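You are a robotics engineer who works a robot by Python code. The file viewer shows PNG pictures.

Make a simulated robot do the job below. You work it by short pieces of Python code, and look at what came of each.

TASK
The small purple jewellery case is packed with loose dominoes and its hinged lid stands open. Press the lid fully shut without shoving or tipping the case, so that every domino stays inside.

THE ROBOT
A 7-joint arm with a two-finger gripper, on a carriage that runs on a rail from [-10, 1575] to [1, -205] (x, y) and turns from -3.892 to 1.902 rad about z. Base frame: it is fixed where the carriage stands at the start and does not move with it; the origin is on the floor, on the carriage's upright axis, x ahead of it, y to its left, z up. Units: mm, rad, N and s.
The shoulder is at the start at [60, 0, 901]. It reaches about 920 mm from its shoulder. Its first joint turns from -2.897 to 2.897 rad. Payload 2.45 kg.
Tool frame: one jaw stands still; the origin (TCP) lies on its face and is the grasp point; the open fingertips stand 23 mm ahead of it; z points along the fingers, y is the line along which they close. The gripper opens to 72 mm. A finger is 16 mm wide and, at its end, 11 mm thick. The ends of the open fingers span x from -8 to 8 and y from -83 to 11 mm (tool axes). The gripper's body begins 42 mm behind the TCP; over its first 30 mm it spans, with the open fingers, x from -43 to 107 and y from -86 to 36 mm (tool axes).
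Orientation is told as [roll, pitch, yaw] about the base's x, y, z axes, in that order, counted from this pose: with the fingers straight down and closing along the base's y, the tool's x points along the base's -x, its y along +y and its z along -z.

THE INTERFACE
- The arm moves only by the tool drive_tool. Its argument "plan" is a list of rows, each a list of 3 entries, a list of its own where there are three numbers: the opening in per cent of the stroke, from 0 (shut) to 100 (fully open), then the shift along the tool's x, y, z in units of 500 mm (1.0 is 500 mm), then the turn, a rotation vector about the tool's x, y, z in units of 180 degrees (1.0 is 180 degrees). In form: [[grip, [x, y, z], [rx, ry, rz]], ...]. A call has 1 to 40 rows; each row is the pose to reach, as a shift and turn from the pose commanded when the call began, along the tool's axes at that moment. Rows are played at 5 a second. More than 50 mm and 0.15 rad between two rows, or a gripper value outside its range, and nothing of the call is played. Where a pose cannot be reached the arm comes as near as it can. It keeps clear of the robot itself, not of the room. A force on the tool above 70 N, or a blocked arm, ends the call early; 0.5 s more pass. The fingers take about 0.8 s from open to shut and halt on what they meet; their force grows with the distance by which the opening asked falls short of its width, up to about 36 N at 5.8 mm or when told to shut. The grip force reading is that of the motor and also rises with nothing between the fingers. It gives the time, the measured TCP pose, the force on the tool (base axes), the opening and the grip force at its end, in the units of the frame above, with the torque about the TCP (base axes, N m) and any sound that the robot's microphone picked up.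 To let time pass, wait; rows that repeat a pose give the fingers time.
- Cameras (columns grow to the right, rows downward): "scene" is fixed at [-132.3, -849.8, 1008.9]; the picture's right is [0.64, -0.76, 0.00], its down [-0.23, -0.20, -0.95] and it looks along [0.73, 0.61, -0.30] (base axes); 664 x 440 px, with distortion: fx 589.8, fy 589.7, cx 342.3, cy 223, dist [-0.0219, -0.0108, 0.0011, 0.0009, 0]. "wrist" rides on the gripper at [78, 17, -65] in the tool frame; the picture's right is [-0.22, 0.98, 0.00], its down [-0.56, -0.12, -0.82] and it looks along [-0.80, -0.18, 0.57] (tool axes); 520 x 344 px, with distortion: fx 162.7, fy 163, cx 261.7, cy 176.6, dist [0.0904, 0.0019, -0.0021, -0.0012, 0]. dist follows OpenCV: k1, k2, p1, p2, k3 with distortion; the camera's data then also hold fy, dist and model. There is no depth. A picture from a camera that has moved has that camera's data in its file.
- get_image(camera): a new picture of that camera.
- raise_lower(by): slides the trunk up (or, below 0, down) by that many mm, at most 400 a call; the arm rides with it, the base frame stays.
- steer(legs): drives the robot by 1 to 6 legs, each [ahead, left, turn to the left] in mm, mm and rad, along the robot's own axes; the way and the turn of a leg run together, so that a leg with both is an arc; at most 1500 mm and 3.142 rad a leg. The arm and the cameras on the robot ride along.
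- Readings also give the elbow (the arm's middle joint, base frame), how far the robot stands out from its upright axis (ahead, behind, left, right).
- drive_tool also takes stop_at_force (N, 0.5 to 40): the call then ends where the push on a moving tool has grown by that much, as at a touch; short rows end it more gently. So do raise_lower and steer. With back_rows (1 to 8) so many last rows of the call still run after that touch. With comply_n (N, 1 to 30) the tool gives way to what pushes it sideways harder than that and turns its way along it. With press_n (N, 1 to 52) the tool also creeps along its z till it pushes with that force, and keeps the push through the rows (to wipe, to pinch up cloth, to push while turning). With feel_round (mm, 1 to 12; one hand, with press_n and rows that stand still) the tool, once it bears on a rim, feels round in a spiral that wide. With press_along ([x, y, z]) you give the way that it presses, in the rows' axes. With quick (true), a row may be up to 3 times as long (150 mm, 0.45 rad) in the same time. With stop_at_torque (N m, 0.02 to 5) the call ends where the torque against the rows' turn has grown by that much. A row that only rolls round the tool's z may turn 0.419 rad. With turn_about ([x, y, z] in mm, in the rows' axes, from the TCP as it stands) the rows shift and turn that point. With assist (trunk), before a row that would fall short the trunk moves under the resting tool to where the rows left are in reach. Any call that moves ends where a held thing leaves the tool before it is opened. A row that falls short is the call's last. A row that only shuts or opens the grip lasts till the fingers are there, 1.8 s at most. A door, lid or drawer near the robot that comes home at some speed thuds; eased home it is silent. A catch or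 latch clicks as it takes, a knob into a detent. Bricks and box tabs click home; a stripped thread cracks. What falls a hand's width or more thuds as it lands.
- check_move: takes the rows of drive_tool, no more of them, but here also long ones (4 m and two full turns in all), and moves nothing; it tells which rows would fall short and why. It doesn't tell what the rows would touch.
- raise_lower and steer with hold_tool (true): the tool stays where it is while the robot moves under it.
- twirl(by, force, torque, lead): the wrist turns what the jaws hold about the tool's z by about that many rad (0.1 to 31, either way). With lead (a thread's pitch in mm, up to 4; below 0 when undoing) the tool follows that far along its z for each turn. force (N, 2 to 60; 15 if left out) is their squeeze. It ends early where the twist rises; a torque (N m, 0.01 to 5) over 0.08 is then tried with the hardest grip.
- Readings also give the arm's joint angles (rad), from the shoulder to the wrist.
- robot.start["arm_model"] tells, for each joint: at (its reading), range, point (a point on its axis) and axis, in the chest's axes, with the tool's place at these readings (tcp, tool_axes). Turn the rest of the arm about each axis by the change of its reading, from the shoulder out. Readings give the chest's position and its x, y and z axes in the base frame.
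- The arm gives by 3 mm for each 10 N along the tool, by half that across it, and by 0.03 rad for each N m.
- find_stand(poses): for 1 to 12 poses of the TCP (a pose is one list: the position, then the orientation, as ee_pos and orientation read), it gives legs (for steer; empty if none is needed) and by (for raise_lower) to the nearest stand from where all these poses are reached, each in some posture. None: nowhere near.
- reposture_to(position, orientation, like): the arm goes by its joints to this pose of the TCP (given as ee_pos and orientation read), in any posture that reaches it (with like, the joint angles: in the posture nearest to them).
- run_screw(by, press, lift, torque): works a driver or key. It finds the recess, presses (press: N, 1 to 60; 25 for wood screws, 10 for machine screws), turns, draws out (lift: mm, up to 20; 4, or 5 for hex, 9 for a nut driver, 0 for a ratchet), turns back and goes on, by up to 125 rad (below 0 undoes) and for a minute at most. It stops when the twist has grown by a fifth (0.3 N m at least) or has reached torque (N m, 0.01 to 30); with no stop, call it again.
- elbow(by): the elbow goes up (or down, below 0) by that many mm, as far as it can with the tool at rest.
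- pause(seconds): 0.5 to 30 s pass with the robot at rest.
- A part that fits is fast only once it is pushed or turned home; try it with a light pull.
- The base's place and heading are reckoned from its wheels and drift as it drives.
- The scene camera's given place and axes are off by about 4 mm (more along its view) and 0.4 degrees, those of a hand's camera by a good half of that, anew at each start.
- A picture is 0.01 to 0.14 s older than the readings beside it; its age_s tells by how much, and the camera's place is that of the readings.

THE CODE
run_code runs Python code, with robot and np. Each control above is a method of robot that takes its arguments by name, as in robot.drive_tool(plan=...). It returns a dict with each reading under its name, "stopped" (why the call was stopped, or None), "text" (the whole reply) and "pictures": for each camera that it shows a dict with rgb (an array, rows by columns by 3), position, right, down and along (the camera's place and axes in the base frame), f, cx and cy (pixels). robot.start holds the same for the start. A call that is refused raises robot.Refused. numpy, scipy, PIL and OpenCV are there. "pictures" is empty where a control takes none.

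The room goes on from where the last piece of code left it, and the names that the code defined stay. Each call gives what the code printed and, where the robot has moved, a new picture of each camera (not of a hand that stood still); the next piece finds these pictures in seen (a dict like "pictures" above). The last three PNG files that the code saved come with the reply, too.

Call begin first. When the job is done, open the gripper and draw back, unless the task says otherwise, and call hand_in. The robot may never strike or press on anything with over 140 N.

Request:
begin()

```text
The code runs in /workdir/runs/start0.
time: 0.0
ee_pos: [151.7, -399.8, 792.2]
orientation: [-0.001, -0.001, -0.001]
wrist_force: [0.1, 0.6, 0.2]
torque: [0.01, -0.01, 0.01]
finger_gap: 71.9
finger_force: 0.1
joint angles: [1.368, 0.49, 0.031, 2.162, -0.176, 0.565, -1.457]
elbow: [105.2, -218.8, 1240.1]
trunk travel left (down, up): [-384.0, 206.0]
robot x, y, heading: [-1.9, -0.0, 0.001]
stands out: [218.0, 228.0, 1786.0, 486.0]
chest position: [-0.4, 0.3, 900.4]
chest axes: [[1.0, 0.0, 0.0], [0.0, 1.0, 0.0], [0.0, 0.0, 1.0]]
at 0 s; pictures: scene, wrist
```

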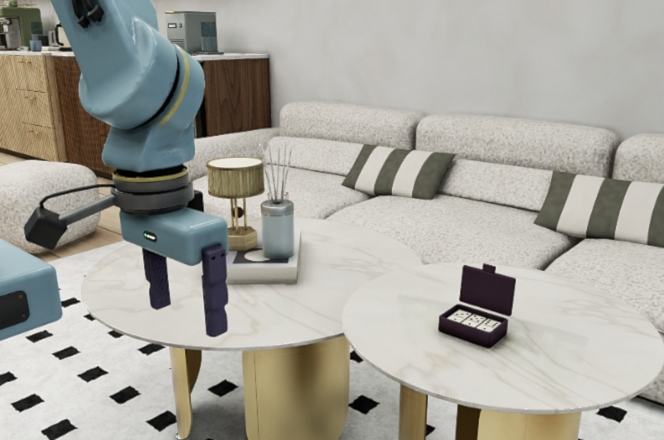

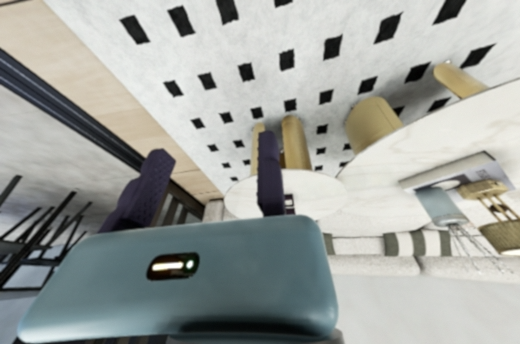

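```python
from PIL import Image
import cv2
s=robot.start
for k,v in s.items():
    if k!='pictures': print(k,v)
for c,p in s['pictures'].items():
    print(c,{k:v for k,v in p.items() if k!='rgb'})
im=Image.fromarray(s['pictures']['scene']['rgb'])
im.crop((420,250,540,360)).resize((1080,990),Image.BICUBIC).save('a.png')
im.resize((1328,880),Image.BICUBIC).save('b.png')
```

```text
stopped None
text time: 0.0
ee_pos: [151.7, -399.8, 792.2]
orientation: [-0.001, -0.001, -0.001]
wrist_force: [0.1, 0.6, 0.2]
torque: [0.01, -0.01, 0.01]
finger_gap: 71.9
finger_force: 0.1
joint angles: [1.368, 0.49, 0.031, 2.162, -0.176, 0.565, -1.457]
elbow: [105.2, -218.8, 1240.1]
trunk travel left (down, up): [-384.0, 206.0]
robot x, y, heading: [-1.9, -0.0, 0.001]
stands out: [218.0, 228.0, 1786.0, 486.0]
chest position: [-0.4, 0.3, 900.4]
chest axes: [[1.0, 0.0, 0.0], [0.0, 1.0, 0.0], [0.0, 0.0, 1.0]]
time 0.0
ee_pos [151.7, -399.8, 792.2]
orientation [-0.001, -0.001, -0.001]
wrist_force [0.1, 0.6, 0.2]
torque [0.01, -0.01, 0.01]
finger_gap 71.9
finger_force 0.1
joint angles [1.368, 0.49, 0.031, 2.162, -0.176, 0.565, -1.457]
elbow [105.2, -218.8, 1240.1]
trunk travel left (down, up) [-384.0, 206.0]
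robot x, y, heading [-1.9, -0.0, 0.001]
stands out [218.0, 228.0, 1786.0, 486.0]
chest position [-0.4, 0.3, 900.4]
chest axes [[1.0, 0.0, 0.0], [0.0, 1.0, 0.0], [0.0, 0.0, 1.0]]
arm_model {'at': [1.36904, 0.49061, 0.03159, 2.16281, -0.17558, 0.56601, -1.45822], 'range': [[-2.86234, 2.86234], [-1.46608, 2.05949], [-2.56563, 2.56563], [0.03491, 2.56563], [-2.86234, 2.86234], [-2.86234, 2.86234], [-3.00197, 3.00197]], 'point': [[60.0, 0.0, -168.4], [60.0, 0.0, 0.0], [71.5, -56.2, 107.4], [106.3, -220.2, 340.0], [126.1, -300.2, 266.4], [152.4, -400.3, 71.7], [152.5, -400.3, 1.7]], 'axis': [[0.0, 0.0, -1.0], [0.9797, 0.2003, 0.0], [0.0944, -0.4616, 0.882], [0.9737, 0.2275, 0.0149], [0.1196, -0.454, -0.883], [0.8606, 0.0973, -0.5], [0.0003, -0.0002, -1.0]], 'slides': [False, False, False, False, False, False, False], 'tcp': [152.5, -400.3, -109.9], 'tool_axes': [[-1.0, -0.0001, -0.0003], [-0.0001, 1.0, -0.0002], [0.0003, -0.0002, -1.0]]}
scene {'position': array([-132.3, -849.8, 1008.9]), 'right': array([ 0.6443, -0.7648,  0.    ]), 'down': array([-0.2322, -0.1956, -0.9528]), 'along': array([ 0.7287,  0.6138, -0.3037]), 'f': 589.8, 'cx': 342.3, 'cy': 223.0, 'fy': 589.7, 'dist': array([-0.0219, -0.0108,  0.0011,  0.0009,  0.    ]), 'model': 'radial', 'age_s': 0.039}
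wrist {'position': array([  74.9, -382.7,  856.4]), 'right': array([ 0.2168,  0.9763, -0.0011]), 'down': array([ 0.559 , -0.1232,  0.82  ]), 'along': array([ 0.8003, -0.1784, -0.5725]), 'f': 162.7, 'cx': 261.7, 'cy': 176.6, 'fy': 163.0, 'dist': array([ 0.0904,  0.0019, -0.0021, -0.0012,  0.    ]), 'model': 'radial', 'age_s': 0.045}
at 0 s; pictures: a.png, b.png
```

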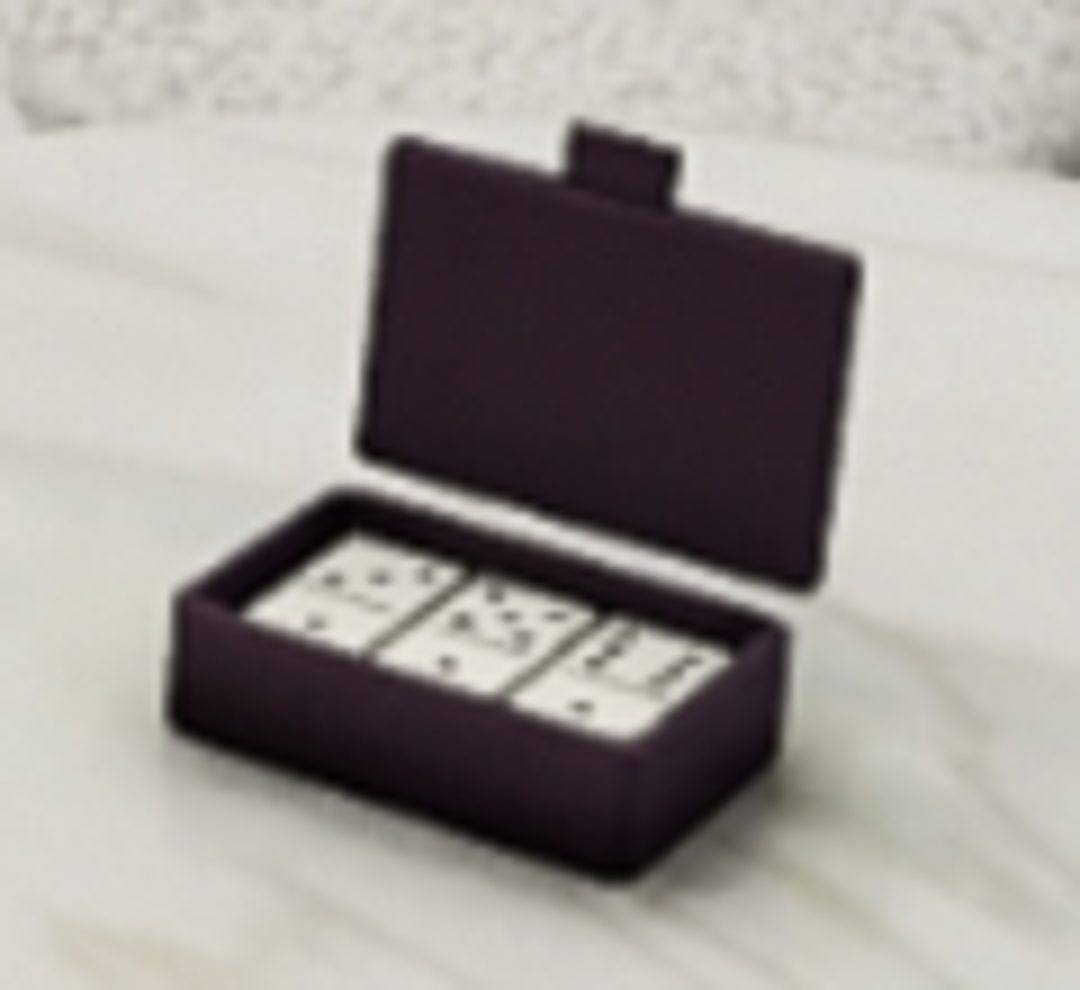

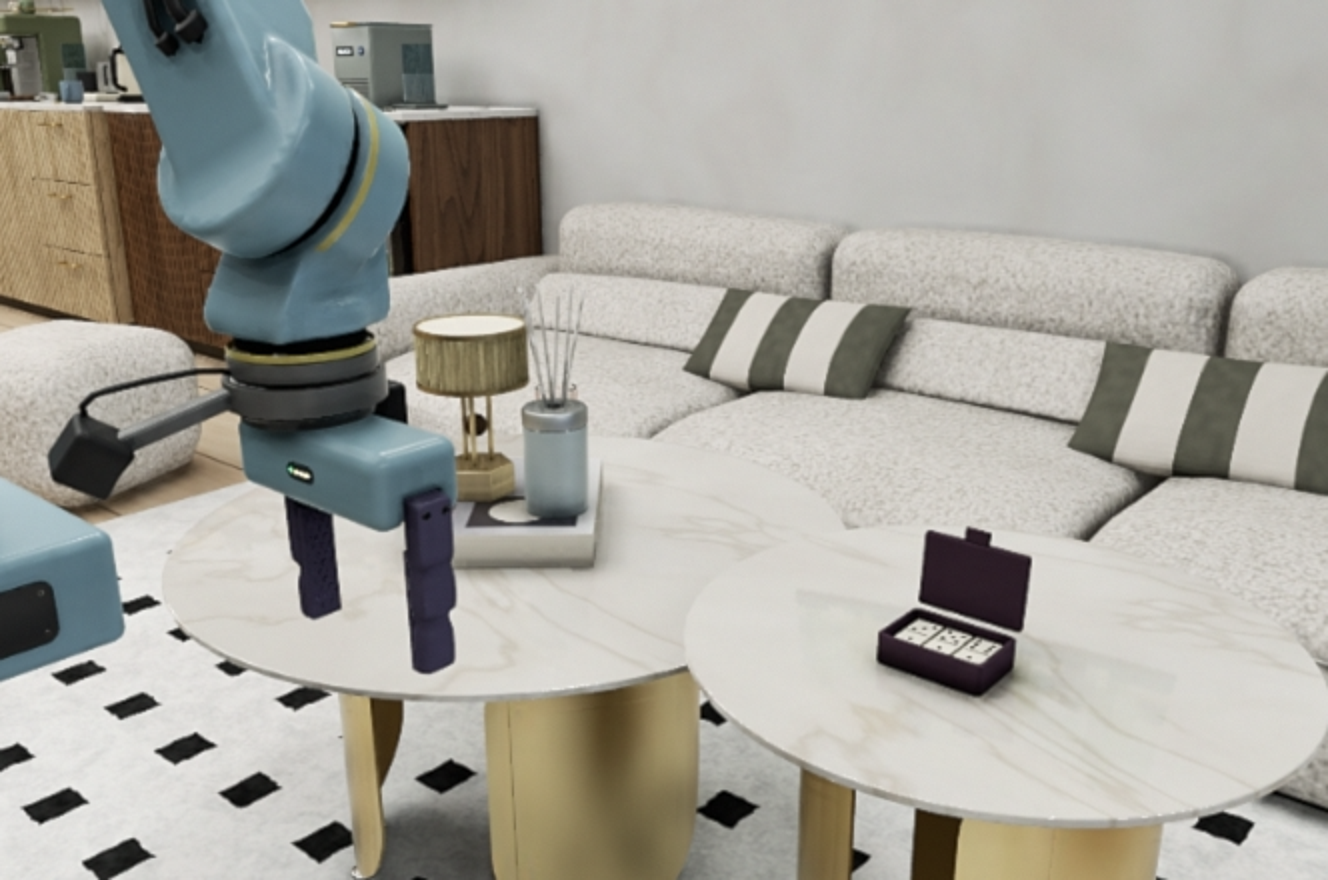

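```python
from scipy.spatial.transform import Rotation as Rot
np.set_printoptions(precision=2,suppress=True)
def Kof(p): return np.array([[p['f'],0,p['cx']],[0,p.get('fy',p['f']),p['cy']],[0,0,1.]])
def Rc(p): return np.array([p['right'],p['down'],p['along']]).T
def ray(p,u,v):
    n=cv2.undistortPointsIter(np.array([[[u,v]]],float),Kof(p),np.array(p['dist'],float),None,None,(3,100,1e-9))[0,0]
    d=Rc(p)@np.array([n[0],n[1],1]); return np.array(p['position'],float),d/np.linalg.norm(d)
def proj(p,X):
    X=np.atleast_2d(np.array(X,float)); Y=(X-np.array(p['position']))@Rc(p)
    return cv2.projectPoints(Y,np.zeros(3),np.zeros(3),Kof(p),np.array(p['dist'],float))[0][:,0]
def tri(rs):
    A=np.zeros((3,3));b=np.zeros(3)
    for o,d in rs:
        M=np.eye(3)-np.outer(d,d);A+=M;b+=M@o
    X=np.linalg.solve(A,b)
    return X,[np.linalg.norm(np.cross(X-o,d)) for o,d in rs]
def atz(p,u,v,z):
    o,d=ray(p,u,v); return o+d*(z-o[2])/d[2]
S0=s['pictures']['scene'];W0=s['pictures']['wrist']
Image.fromarray(W0['rgb']).crop((210,150,370,250)).resize((1280,800),Image.BICUBIC).save('a.png')
print(tri([ray(S0,474,321),ray(W0,289,201)]))
for z in (400,450,500,550): print(atz(S0,474,335,z))
```

```text
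(array([ 765.8 , -408.24,  514.82]), [np.float64(3.101208567254355), np.float64(3.10120856725423)])
[ 908.39 -340.21  400.  ]
[ 822.94 -382.06  450.  ]
[ 737.48 -423.9   500.  ]
[ 652.02 -465.75  550.  ]
at 0 s; pictures: a.png
```

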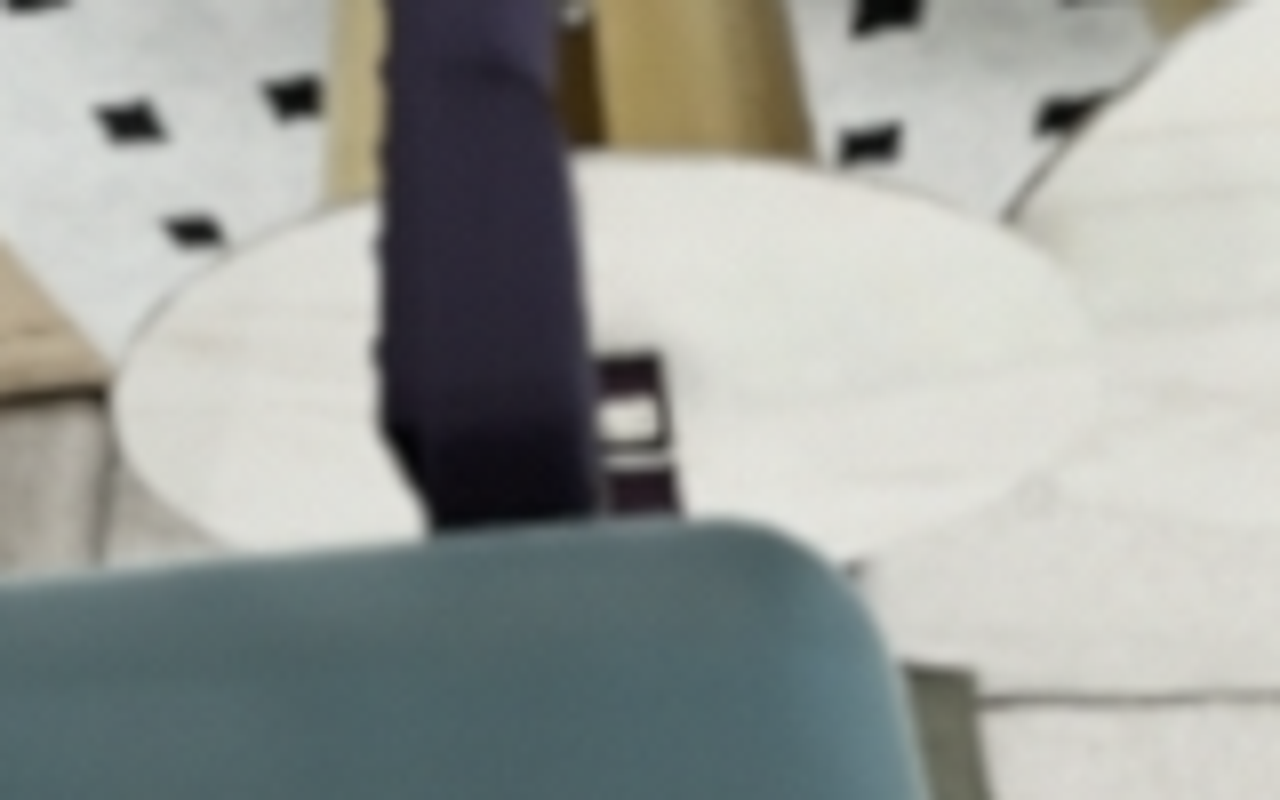

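```python
R0=np.diag([-1.,1,-1])
def Rof(o): return Rot.from_euler('xyz',o).as_matrix()@R0
def oof(R): return Rot.from_matrix(R@R0.T).as_euler('xyz')
# lid estimate
for z in (470,480,490):
    P=lambda u,v:(420+(u+.5)/9-.5,250+(v+.5)/9-.5)
    print(z,[atz(S0,*P(*q),z) for q in [(165,725),(625,888),(783,765)]])
for pitch in (0,-0.2,-0.4,-0.6):
  for yaw in (0,):
    try:
        r=robot.find_stand(poses=[[830,-405,570,0,pitch,yaw],[740,-405,540,0,pitch,yaw]])
        print(pitch,yaw,r['text'] if isinstance(r,dict) else r)
    except Exception as e: print(pitch,e)
```

```text
470 [array([ 761.66, -336.38,  470.  ]), array([ 761.68, -443.39,  470.  ]), array([ 829.89, -445.2 ,  470.  ])]
480 [array([ 745.07, -345.9 ,  480.  ]), array([ 745.1 , -450.93,  480.  ]), array([ 812.03, -452.71,  480.  ])]
490 [array([ 728.48, -355.43,  490.  ]), array([ 728.51, -458.47,  490.  ]), array([ 794.18, -460.22,  490.  ])]
0 0 legs: None
by: None
-0.2 0 legs: None
by: None
-0.4 0 legs: None
by: None
-0.6 0 legs: [[1.3, -202.2, 0.0]]
by: -200.0
at 0 s; pictures: scene, wrist
```

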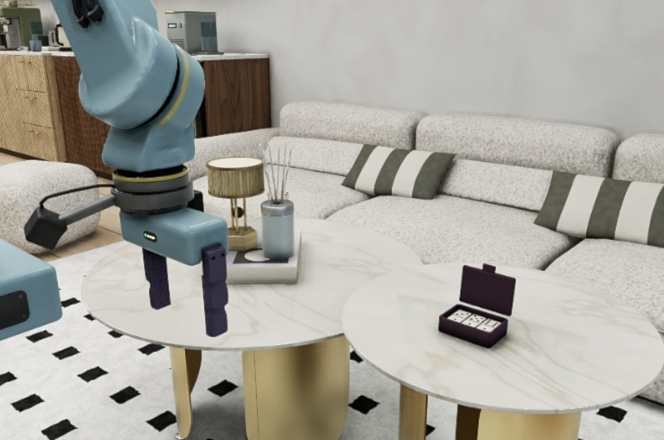

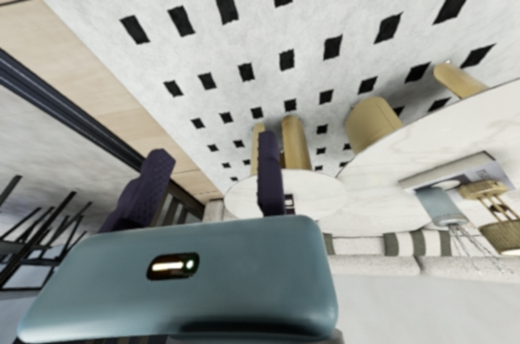

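```python
last={'r':s}
def upd(r,show=True):
    last['r']=r
    if show: print({k:r.get(k) for k in ('stopped','time','ee_pos','orientation','wrist_force','torque','finger_gap','joint angles','elbow')}); 
    return r
def cur():
    r=last['r']; return np.array(r['ee_pos'],float),Rof(r['orientation'])
def rows_to(wps,grip,step=40,astep=0.12,start=None):
    p0,Ra=start if start is not None else cur()
    rows=[];pp,Rp=p0,Ra
    for p,R in wps:
        p=np.array(p,float); R=Rp if R is None else R
        rv=Rot.from_matrix(Rp.T@R).as_rotvec()
        n=max(1,int(np.ceil(max(np.linalg.norm(p-pp)/step,np.linalg.norm(rv)/astep))))
        for i in range(1,n+1):
            q=pp+(p-pp)*i/n; Q=Rp@Rot.from_rotvec(rv*i/n).as_matrix()
            rows.append([grip,list(map(float,Ra.T@(q-p0)/500)),list(map(float,Rot.from_matrix(Ra.T@Q).as_rotvec()/np.pi))])
        pp,Rp=p,R
    return rows
def go(wps,grip,step=40,astep=0.12,**kw):
    return upd(robot.drive_tool(plan=rows_to(wps,grip,step,astep),**kw))
print(atz(S0,240,245,520),atz(S0,278,255,520),atz(S0,343,318,480),atz(S0,400,384,480),atz(S0,550,411,480))
rows=rows_to([([400,-400,792],None)],100)
print(robot.check_move(plan=rows)['text'])
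r=go([([400,-400,792],None)],100)
r=upd(robot.steer(legs=[[1.3,-202,0]],hold_tool=True)); print(r['text'])
```

```text
[744.14 215.63 520.  ] [756.09  94.7  520.  ] [ 668.27 -177.23  480.  ] [ 550.63 -394.54  480.  ] [ 634.44 -605.62  480.  ]
every row is in reach
{'stopped': None, 'time': 1.9, 'ee_pos': [400.7, -400.0, 790.6], 'orientation': [-0.001, 0.001, -0.001], 'wrist_force': [0.1, -0.3, 0.0], 'torque': [-0.05, 0.0, 0.0], 'finger_gap': 71.9, 'joint angles': [0.871, 0.679, 0.009, 1.752, -0.227, 0.827, -1.072], 'elbow': [241.6, -215.7, 1189.3]}
{'stopped': None, 'time': 6.5, 'ee_pos': [401.3, -398.3, 790.4], 'orientation': [-0.001, -0.001, -0.001], 'wrist_force': [0.1, -0.7, -0.5], 'torque': [0.03, 0.0, 0.01], 'finger_gap': 71.9, 'joint angles': [0.525, 0.466, -0.002, 2.225, -0.131, 0.522, -0.661], 'elbow': [248.1, -309.4, 1245.3]}
time: 6.5
ee_pos: [401.3, -398.3, 790.4]
orientation: [-0.001, -0.001, -0.001]
wrist_force: [0.1, -0.7, -0.5]
torque: [0.03, 0.0, 0.01]
finger_gap: 71.9
finger_force: 0.0
joint angles: [0.525, 0.466, -0.002, 2.225, -0.131, 0.522, -0.661]
elbow: [248.1, -309.4, 1245.3]
trunk travel left (down, up): [-384.0, 206.0]
robot x, y, heading: [0.7, -199.7, 0.0]
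stands out: [463.0, 228.0, 1987.0, 283.0]
chest position: [1.5, -201.8, 900.8]
chest axes: [[1.0, 0.0, 0.0], [0.0, 1.0, -0.0001], [0.0, 0.0001, 1.0]]
at 6 s; pictures: scene, wrist
```

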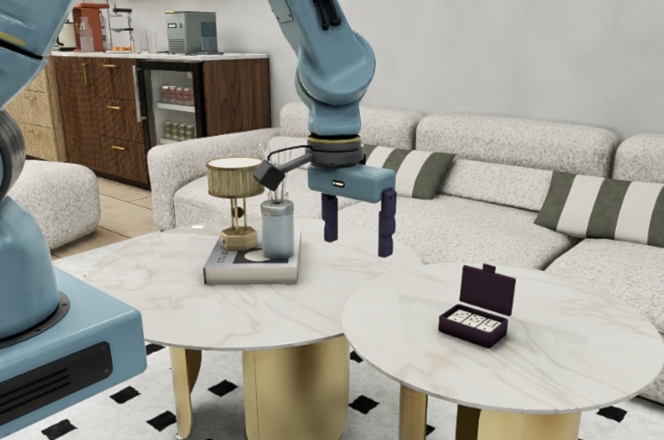

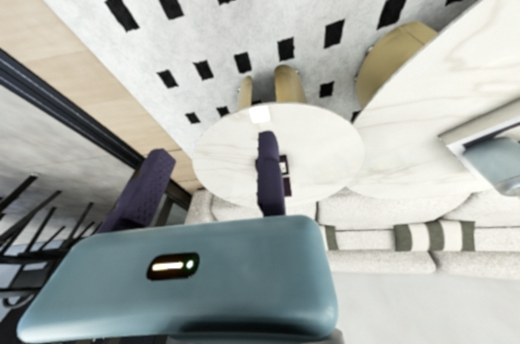

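```python
r=upd(robot.raise_lower(by=-200,hold_tool=True))
wp=[([680,-365,690],Rof([0,-0.5,0]))]
print(robot.check_move(plan=rows_to(wp,100))['text'])
r=go(wp,100,step=30)
```

```text
{'stopped': None, 'time': 10.0, 'ee_pos': [400.3, -398.3, 790.9], 'orientation': [-0.001, -0.001, -0.001], 'wrist_force': [0.2, 0.0, 0.3], 'torque': [0.03, -0.04, -0.03], 'finger_gap': 71.9, 'joint angles': [0.525, 0.133, -0.002, 1.957, -0.342, 1.237, -0.869], 'elbow': [139.8, -245.3, 1099.4]}
every row is in reach
{'stopped': None, 'time': 12.4, 'ee_pos': [678.6, -363.1, 687.8], 'orientation': [0.002, -0.501, 0.001], 'wrist_force': [0.1, -0.3, 0.8], 'torque': [-0.04, 0.0, 0.04], 'finger_gap': 71.9, 'joint angles': [0.374, 0.634, 0.117, 1.566, 0.024, 0.543, -0.562], 'elbow': [314.5, -296.5, 1007.3]}
at 12 s; pictures: scene, wrist
```

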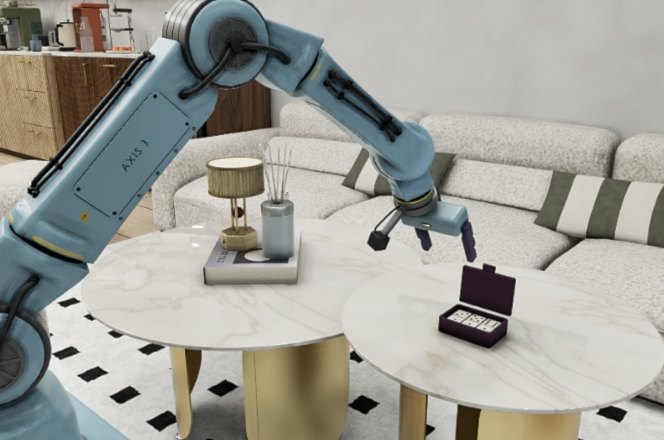

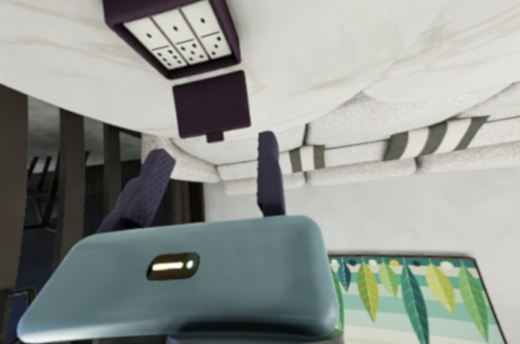

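```python
W1=seen['wrist'];S1=seen['scene']
print({k:v for k,v in W1.items() if k!='rgb'})
def crop(p,box,k,name,gamma=1.0):
    a=p['rgb'].astype(float)/255
    a=(a**gamma*255).astype(np.uint8)
    im=Image.fromarray(a).crop(box).resize(((box[2]-box[0])*k,(box[3]-box[1])*k),Image.BICUBIC); im.save(name)
    return lambda u,v:(box[0]+(u+.5)/k-.5,box[1]+(v+.5)/k-.5)
PW1=crop(W1,(90,0,290,160),6,'a.png',0.6)
PS0=crop(S0,(420,250,540,360),9,'b.png',0.6)
```

```text
{'position': array([ 579.2, -346.2,  708.9]), 'right': array([0.19, 0.98, 0.11]), 'down': array([ 0.1 , -0.13,  0.99]), 'along': array([ 0.98, -0.18, -0.12]), 'f': 162.7, 'cx': 261.7, 'cy': 176.6, 'fy': 163.0, 'dist': array([ 0.09,  0.  , -0.  , -0.  ,  0.  ]), 'model': 'radial', 'age_s': 0.037}
at 12 s; pictures: a.png, b.png
```

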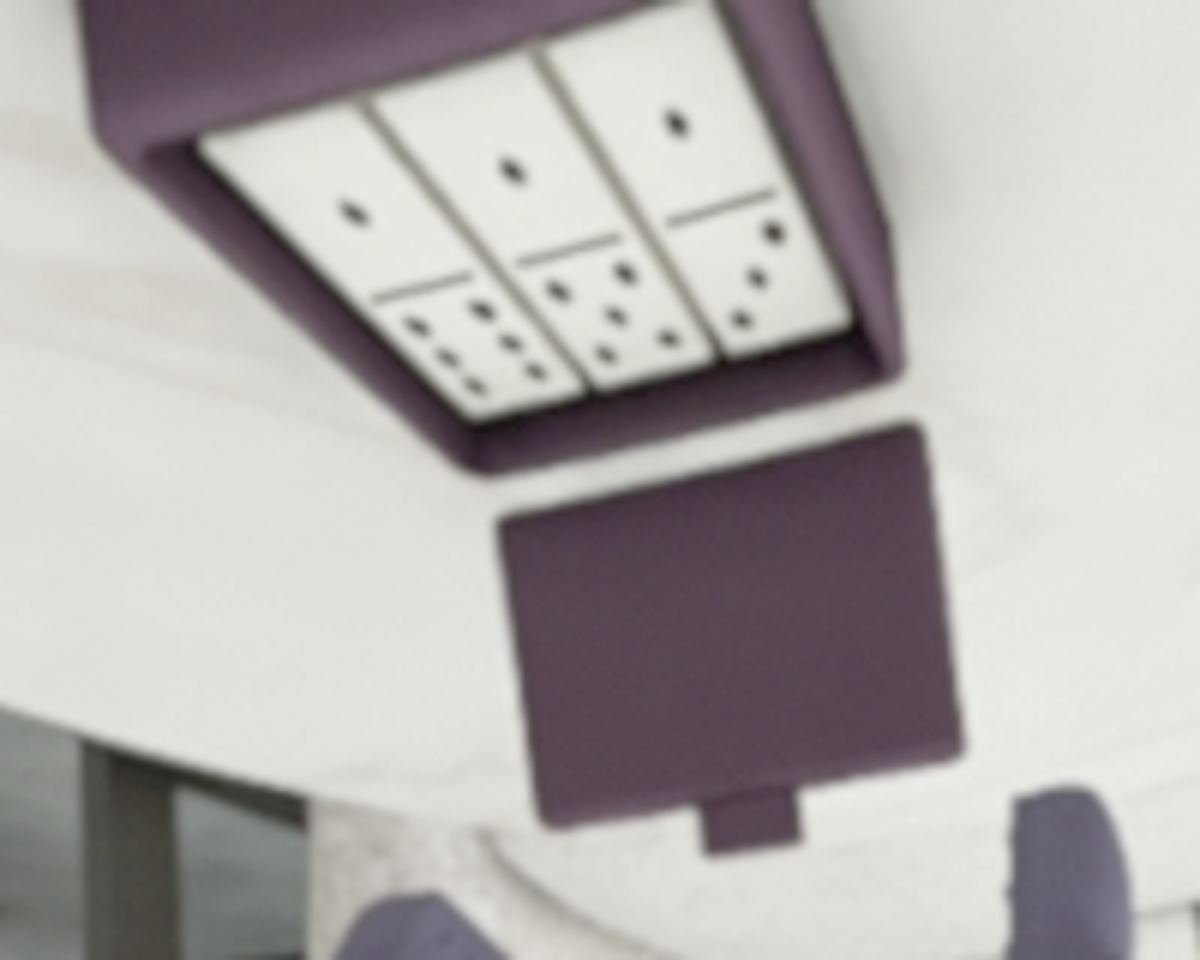

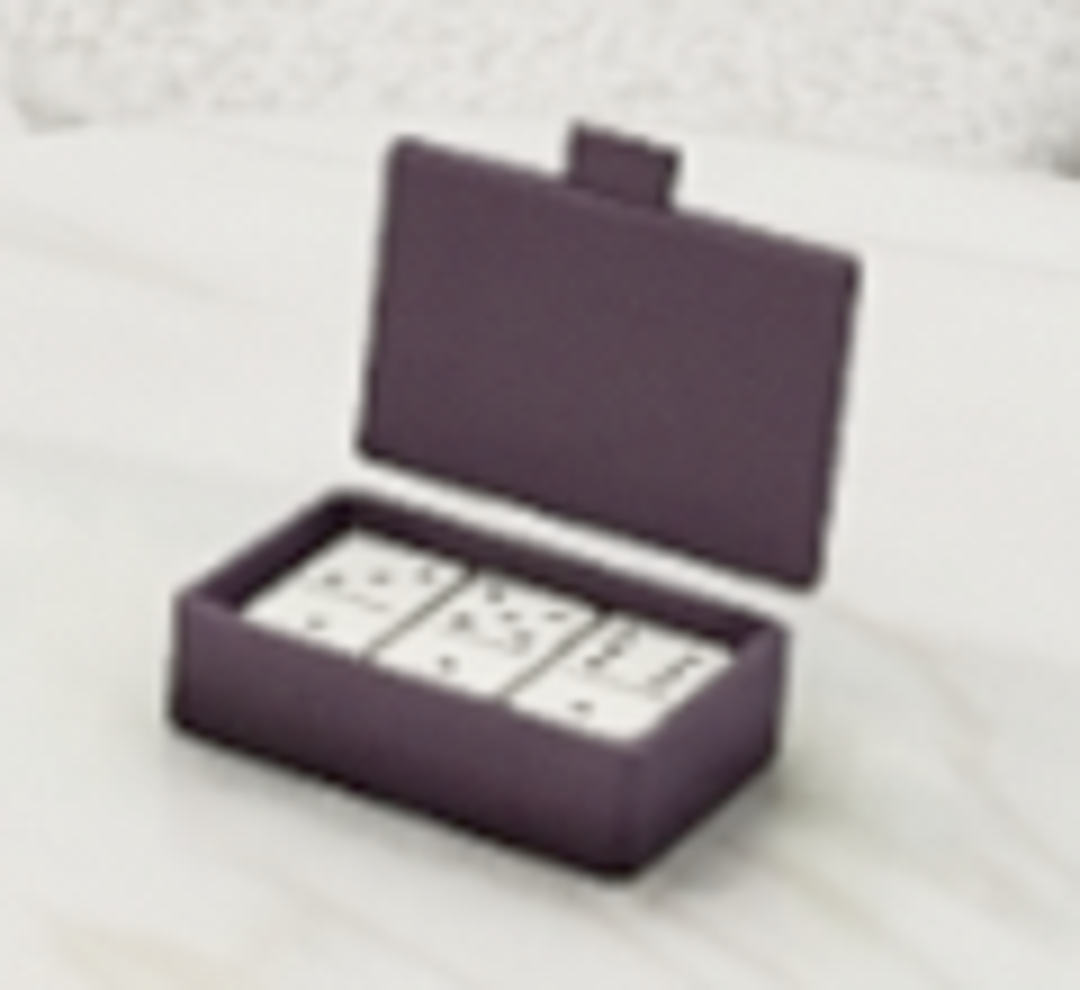

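```python
pairs={'pipL':((677,124),(317,624)),'pipM':((513,171),(448,663)),'pipR':((352,213),(582,707)),
'pip5c':((616,316),(510,615)),'pip3c':((757,279),(380,577)),
'lidTL':((966,755),(392,135)),'lidTR':((542,832),(863,257)),'lidBL':((920,420),(355,458)),'lidBR':((496,520),(820,595)),
'tabL':((803,843),(572,120)),'tabR':((705,857),(682,148)),'rimBL':((905,377),(340,485)),'rimBR':((472,478),(792,625)),'rimFR':((112,160),(635,765))}
T={}
for k,(a,b) in pairs.items():
    X,e=tri([ray(W1,*PW1(*a)),ray(S0,*PS0(*b))]);T[k]=X;print(k,X,np.round(e,1))
```

```text
pipL [ 705.9  -405.51  542.81] [6.3 6.3]
pipM [ 706.01 -432.94  543.35] [5.7 5.7]
pipR [ 705.98 -460.59  543.5 ] [5.6 5.6]
pip5c [ 729.71 -432.83  544.27] [5.4 5.4]
pip3c [ 729.19 -405.5   544.14] [6. 6.]
lidTL [ 754.59 -385.08  623.42] [3.7 3.7]
lidTR [ 762.2  -480.47  620.67] [3.4 3.4]
lidBL [ 752.89 -385.25  555.3 ] [5.8 5.8]
lidBR [ 758.05 -481.51  552.95] [4.4 4.4]
tabL [ 758.08 -421.1   634.2 ] [3.1 3.1]
tabR [ 760.13 -443.2   633.17] [2.9 2.9]
rimBL [ 746.93 -385.7   551.56] [5.9 5.9]
rimBR [ 750.31 -480.05  549.38] [4.8 4.8]
rimFR [ 688.96 -480.89  547.05] [7.4 7.4]
at 12 s; pictures: none, as the robot has not moved
```

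```python
views=[dict(W=W1,S=S1,p=cur()[0],R=cur()[1])]
def snap():
    w=robot.get_image(camera='wrist'); sc=robot.get_image(camera='scene')
    v=dict(W=w['pictures']['wrist'],S=sc['pictures']['scene'],p=cur()[0],R=cur()[1]); views.append(v); return v
cands=[([715,-400,690],Rof([0,-0.15,0])),([720,-400,700],Rof([0,-0.15,0])@Rot.from_rotvec([0,0,1.2]).as_matrix()),([720,-420,700],Rof([0,-0.15,0])@Rot.from_rotvec([0,0,-1.2]).as_matrix())]
for c in cands:
    print(robot.check_move(plan=rows_to([c],100))['text'])
r=go([cands[0]],100,step=20,astep=0.08)
v=snap()
PW=crop(v['W'],(110,0,330,200),5,'a.png',0.6)
```

```text
every row is in reach
every row is in reach
every row is in reach
{'stopped': None, 'time': 13.8, 'ee_pos': [714.5, -402.7, 691.3], 'orientation': [-0.001, -0.15, -0.001], 'wrist_force': [0.3, 0.1, -0.1], 'torque': [0.0, -0.03, 0.02], 'finger_gap': 71.9, 'joint angles': [0.298, 0.883, -0.026, 0.99, -0.302, 1.33, -0.714], 'elbow': [382.1, -298.4, 930.3]}
at 14 s; pictures: scene, wrist, a.png
```

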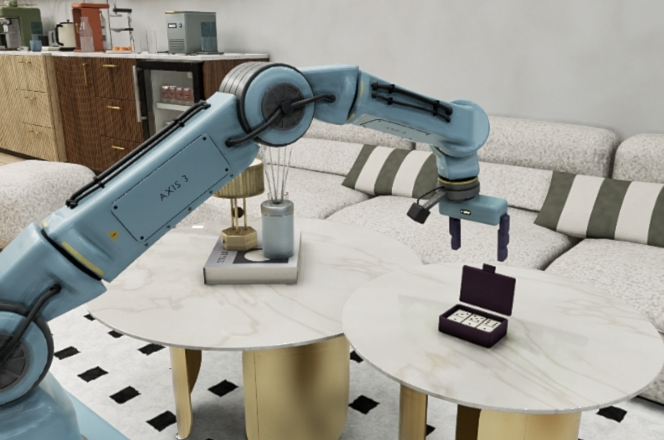

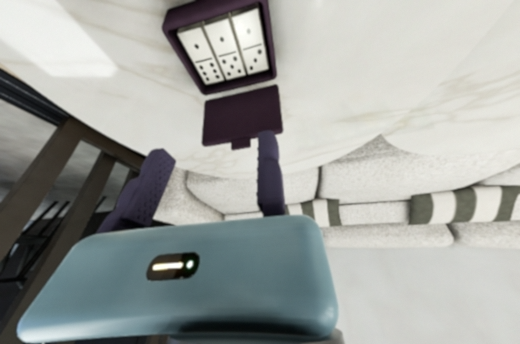

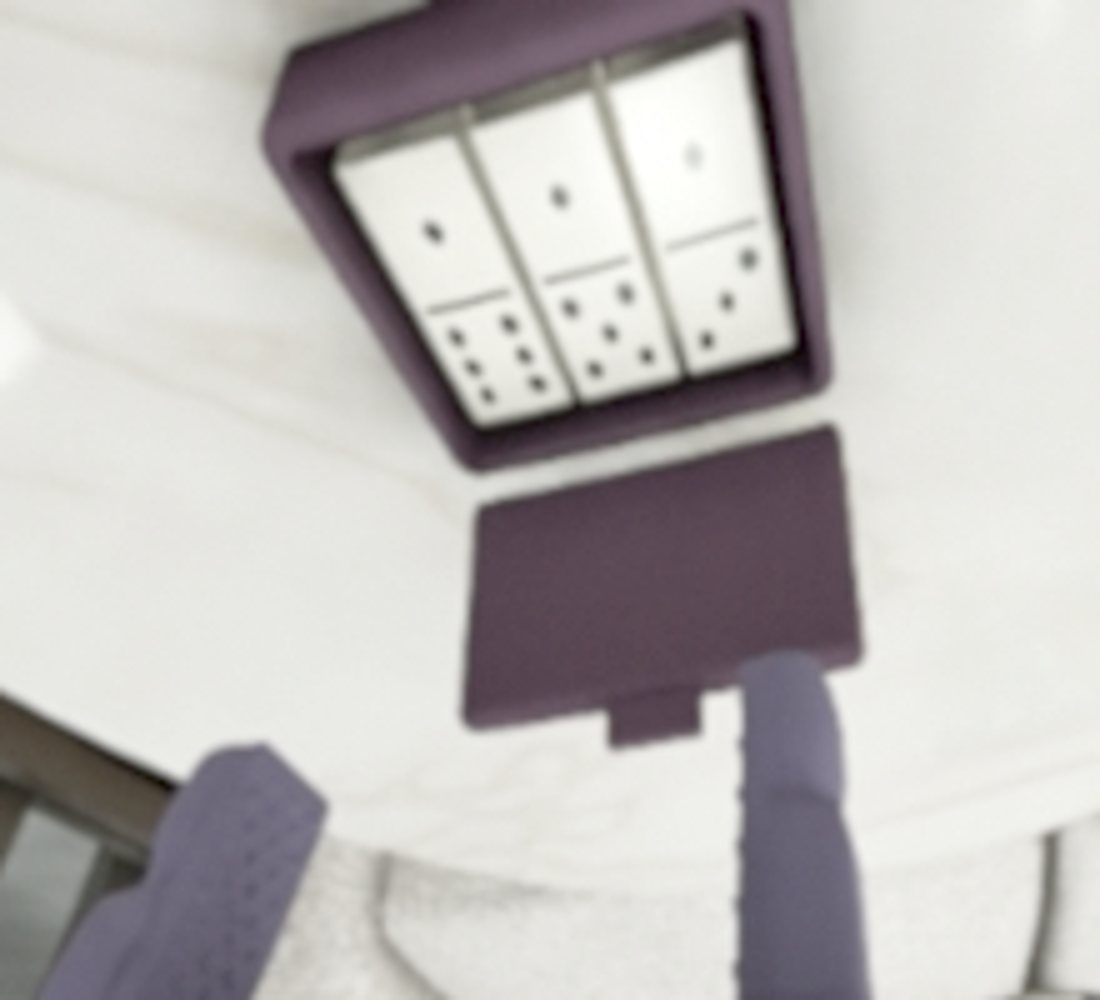

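```python
PW2=PW
r=go([([735,-400,705],Rof([0,-0.15,0])@Rot.from_rotvec([0,0,1.35]).as_matrix())],0,step=20,astep=0.12)
v=snap(); print(v['W']['position'])
Image.fromarray(v['W']['rgb']).resize((1040,688),Image.BICUBIC).save('a.png')
```

```text
{'stopped': None, 'time': 16.5, 'ee_pos': [737.0, -398.3, 704.9], 'orientation': [0.147, -0.035, -1.356], 'wrist_force': [0.3, 0.2, 0.4], 'torque': [0.01, 0.0, 0.01], 'finger_gap': 0.1, 'joint angles': [0.178, 0.965, -0.328, 0.81, -0.099, 1.499, 0.483], 'elbow': [407.8, -277.5, 903.7]}
[ 726.6 -318.9  769. ]
at 17 s; pictures: scene, wrist, a.png
```

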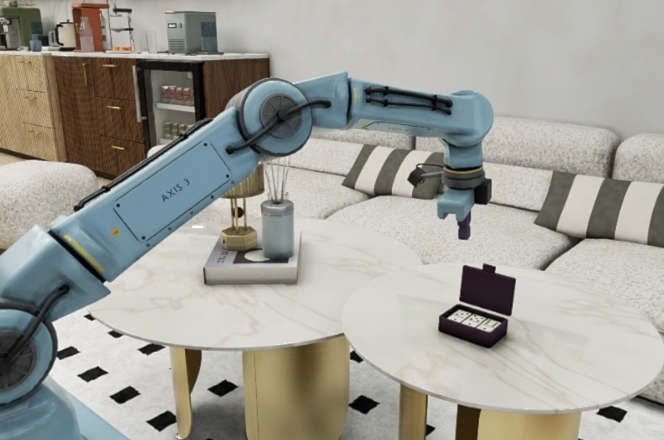

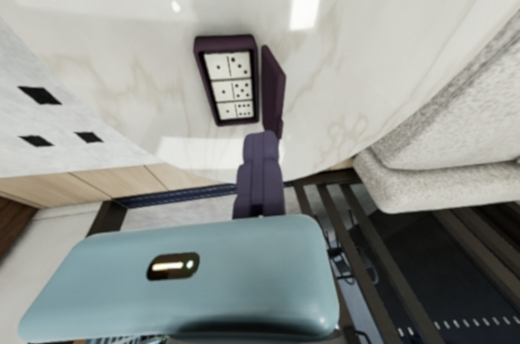

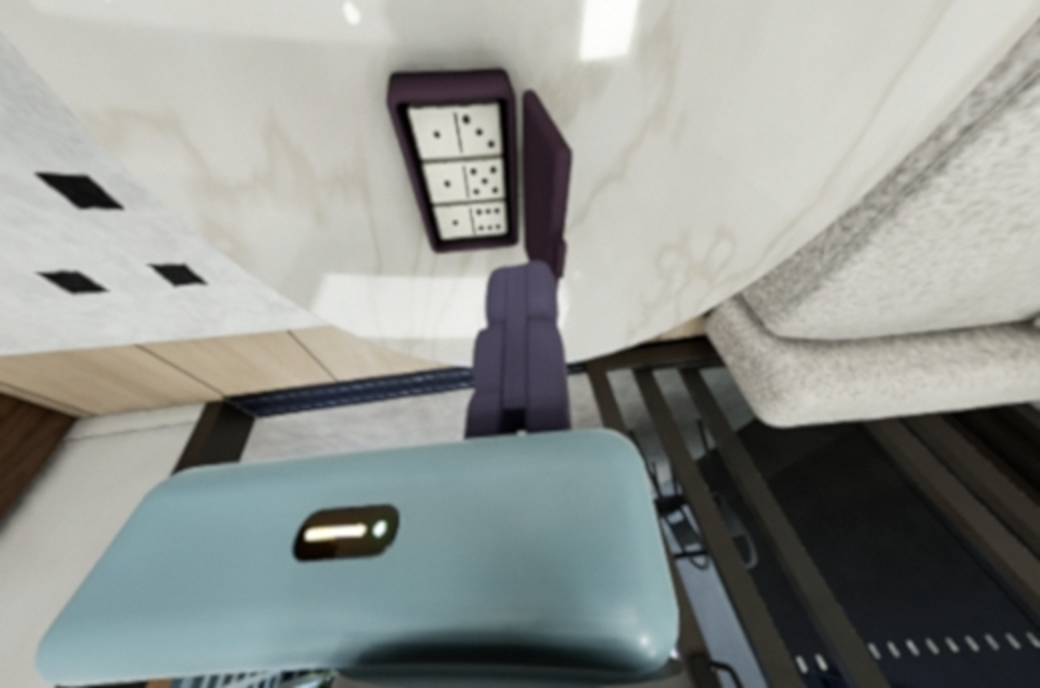

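```python
PW3=crop(views[2]['W'],(180,20,320,160),7,'a.png',0.6)
r=go([([725,-440,700],Rof([0,-0.2,0])),([725,-470,690],Rof([0,-0.25,0])@Rot.from_rotvec([0,0,-1.35]).as_matrix())],0,step=20,astep=0.14)
v=snap(); print(v['W']['position'])
PW4=crop(v['W'],(200,0,380,170),6,'b.png',0.6)
```

```text
{'stopped': None, 'time': 20.9, 'ee_pos': [725.2, -470.7, 689.4], 'orientation': [-0.242, -0.053, 1.363], 'wrist_force': [0.0, -0.1, -0.2], 'torque': [0.02, -0.02, 0.02], 'finger_gap': 0.1, 'joint angles': [0.513, 0.958, 0.264, 0.871, -0.499, 1.293, -2.053], 'elbow': [374.7, -364.7, 903.0]}
[ 675.3 -544.3  744.2]
at 21 s; pictures: scene, wrist, a.png, b.png
```

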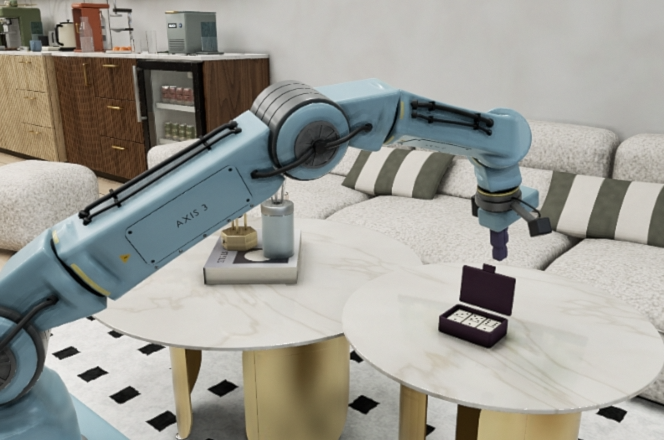

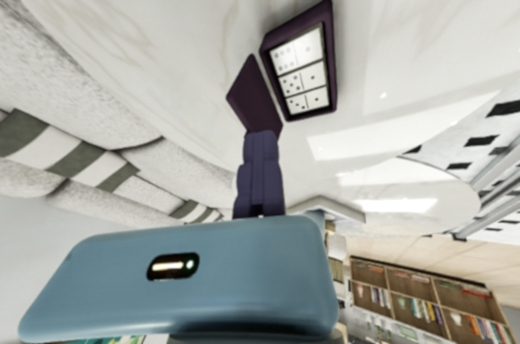

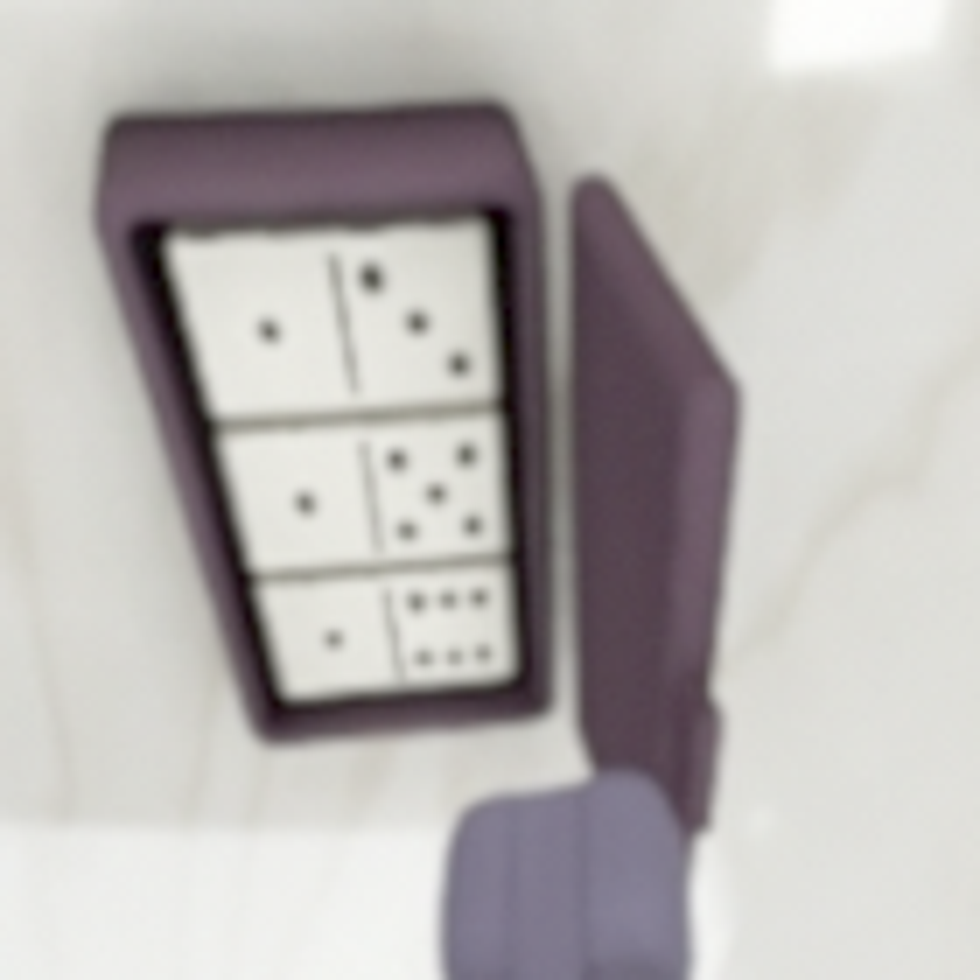

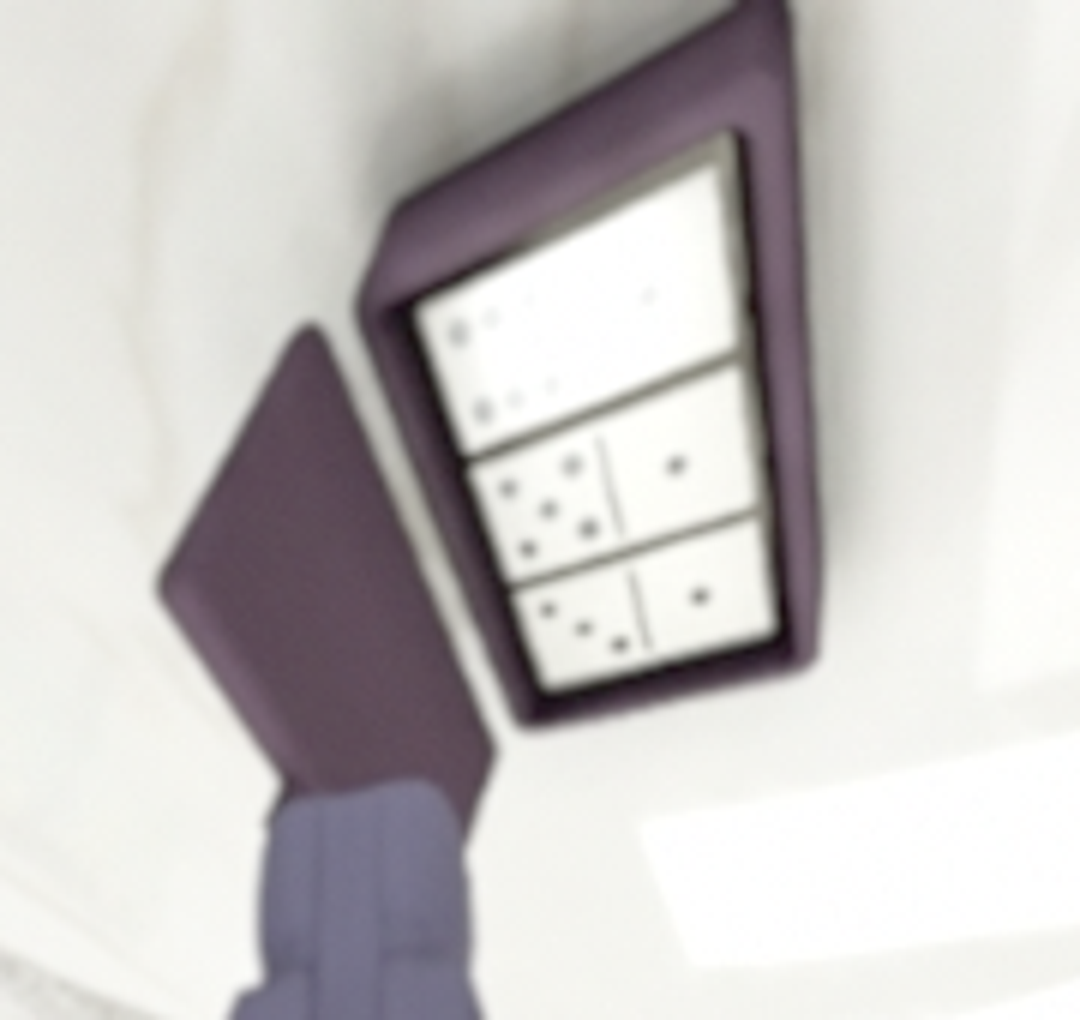

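```python
from scipy.optimize import least_squares
obs={ # name: {view:(u,v)}
'pipL':{0:PW1(677,124),1:PW2(694,156),2:PW3(268,331),3:PW4(700,597)},
'pipM':{0:PW1(513,171),1:PW2(560,197),2:PW3(305,503),3:PW4(677,465)},
'pipR':{0:PW1(352,213),1:PW2(433,232),2:PW3(334,639),3:PW4(648,296)},
'p5c':{0:PW1(616,316),1:PW2(610,333),2:PW3(436,494),3:PW4(549,510)},
'p3c':{0:PW1(757,279),1:PW2(727,301),2:PW3(417,322),3:PW4(584,628)},
'p3a':{0:PW1(774,233),1:PW2(749,260),2:PW3(372,277),3:PW4(620,644)},
'p3b':{0:PW1(741,320),1:PW2(707,341),2:PW3(459,364),3:PW4(547,610)},
'p6fr':{0:PW1(474,386),1:PW2(488,396),2:PW3(484,654),3:PW4(458,332)},
'p6fl':{0:PW1(535,372),1:PW2(538,384),2:PW3(480,598),3:PW4(483,411)},
'tabL':{0:PW1(803,843),1:PW2(702,735)},
'tabR':{0:PW1(705,857),1:PW2(610,749)},
}
names=list(obs)
def corr(p,c):
    q=dict(p);R=Rc(p);R2=R@Rot.from_rotvec(c[3:]).as_matrix()
    q['position']=np.array(p['position'])+R@c[:3];q['right'],q['down'],q['along']=R2.T;return q
def res(x):
    c=x[:6];X=x[6:].reshape(-1,3);out=[]
    for n,P in zip(names,X):
        for i,uv in obs[n].items(): out+=list((proj(corr(views[i]['W'],c),P)[0]-uv)/0.3)
    return np.r_[out,c[:3]/2.,c[3:]/0.004]
X0=[tri([ray(views[i]['W'],*uv) for i,uv in obs[n].items()]) for n in names]
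for n,x in zip(names,X0): print(n,x[0],np.round(x[1],1))
sol=least_squares(res,np.r_[np.zeros(6),np.array([x[0] for x in X0]).ravel()],x_scale=np.r_[1,1,1,.002,.002,.002,np.ones(3*len(names))])
cw=sol.x[:6];print(cw[:3],np.degrees(cw[3:]),np.sqrt(np.mean(sol.fun**2)))
PP=dict(zip(names,sol.x[6:].reshape(-1,3)))
for n in names: print(n,PP[n])
```

```text
pipL [ 710.71 -408.64  546.53] [0.5 1.1 1.6 1. ]
pipM [ 710.89 -436.06  546.31] [0.5 1.3 1.7 0.9]
pipR [ 711.01 -463.55  546.32] [0.6 1.2 1.6 0.9]
p5c [ 735.39 -435.97  546.4 ] [0.6 1.1 1.6 1. ]
p3c [ 735.25 -408.66  546.35] [0.4 1.  1.6 0.9]
p3a [ 728.87 -402.28  546.26] [0.4 1.3 1.7 0.8]
p3b [ 741.81 -415.17  546.24] [0.5 1.1 1.7 1. ]
p6fr [ 742.2  -469.97  546.17] [0.7 1.2 1.7 1.2]
p6fl [ 742.1  -457.08  546.31] [0.7 1.1 1.5 1.1]
tabL [ 772.69 -426.19  631.92] [0.4 0.4]
tabR [ 772.7  -448.41  631.53] [0.8 0.8]
[ 1.03 -4.25 -1.16] [-0.02 -0.42  1.09] 0.8256587395352141
pipL [ 711.37 -406.28  538.4 ]
pipM [ 711.19 -434.38  537.76]
pipR [ 710.9  -462.6   537.33]
p5c [ 736.31 -434.7   537.75]
p3c [ 736.55 -406.67  538.14]
p3a [ 730.15 -400.02  538.16]
p3b [ 743.21 -413.46  537.87]
p6fr [ 742.92 -469.73  536.89]
p6fl [ 742.92 -456.48  537.28]
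tabL [ 772.76 -425.83  626.24]
tabR [ 772.99 -448.62  625.18]
at 21 s; pictures: none, as the robot has not moved
```

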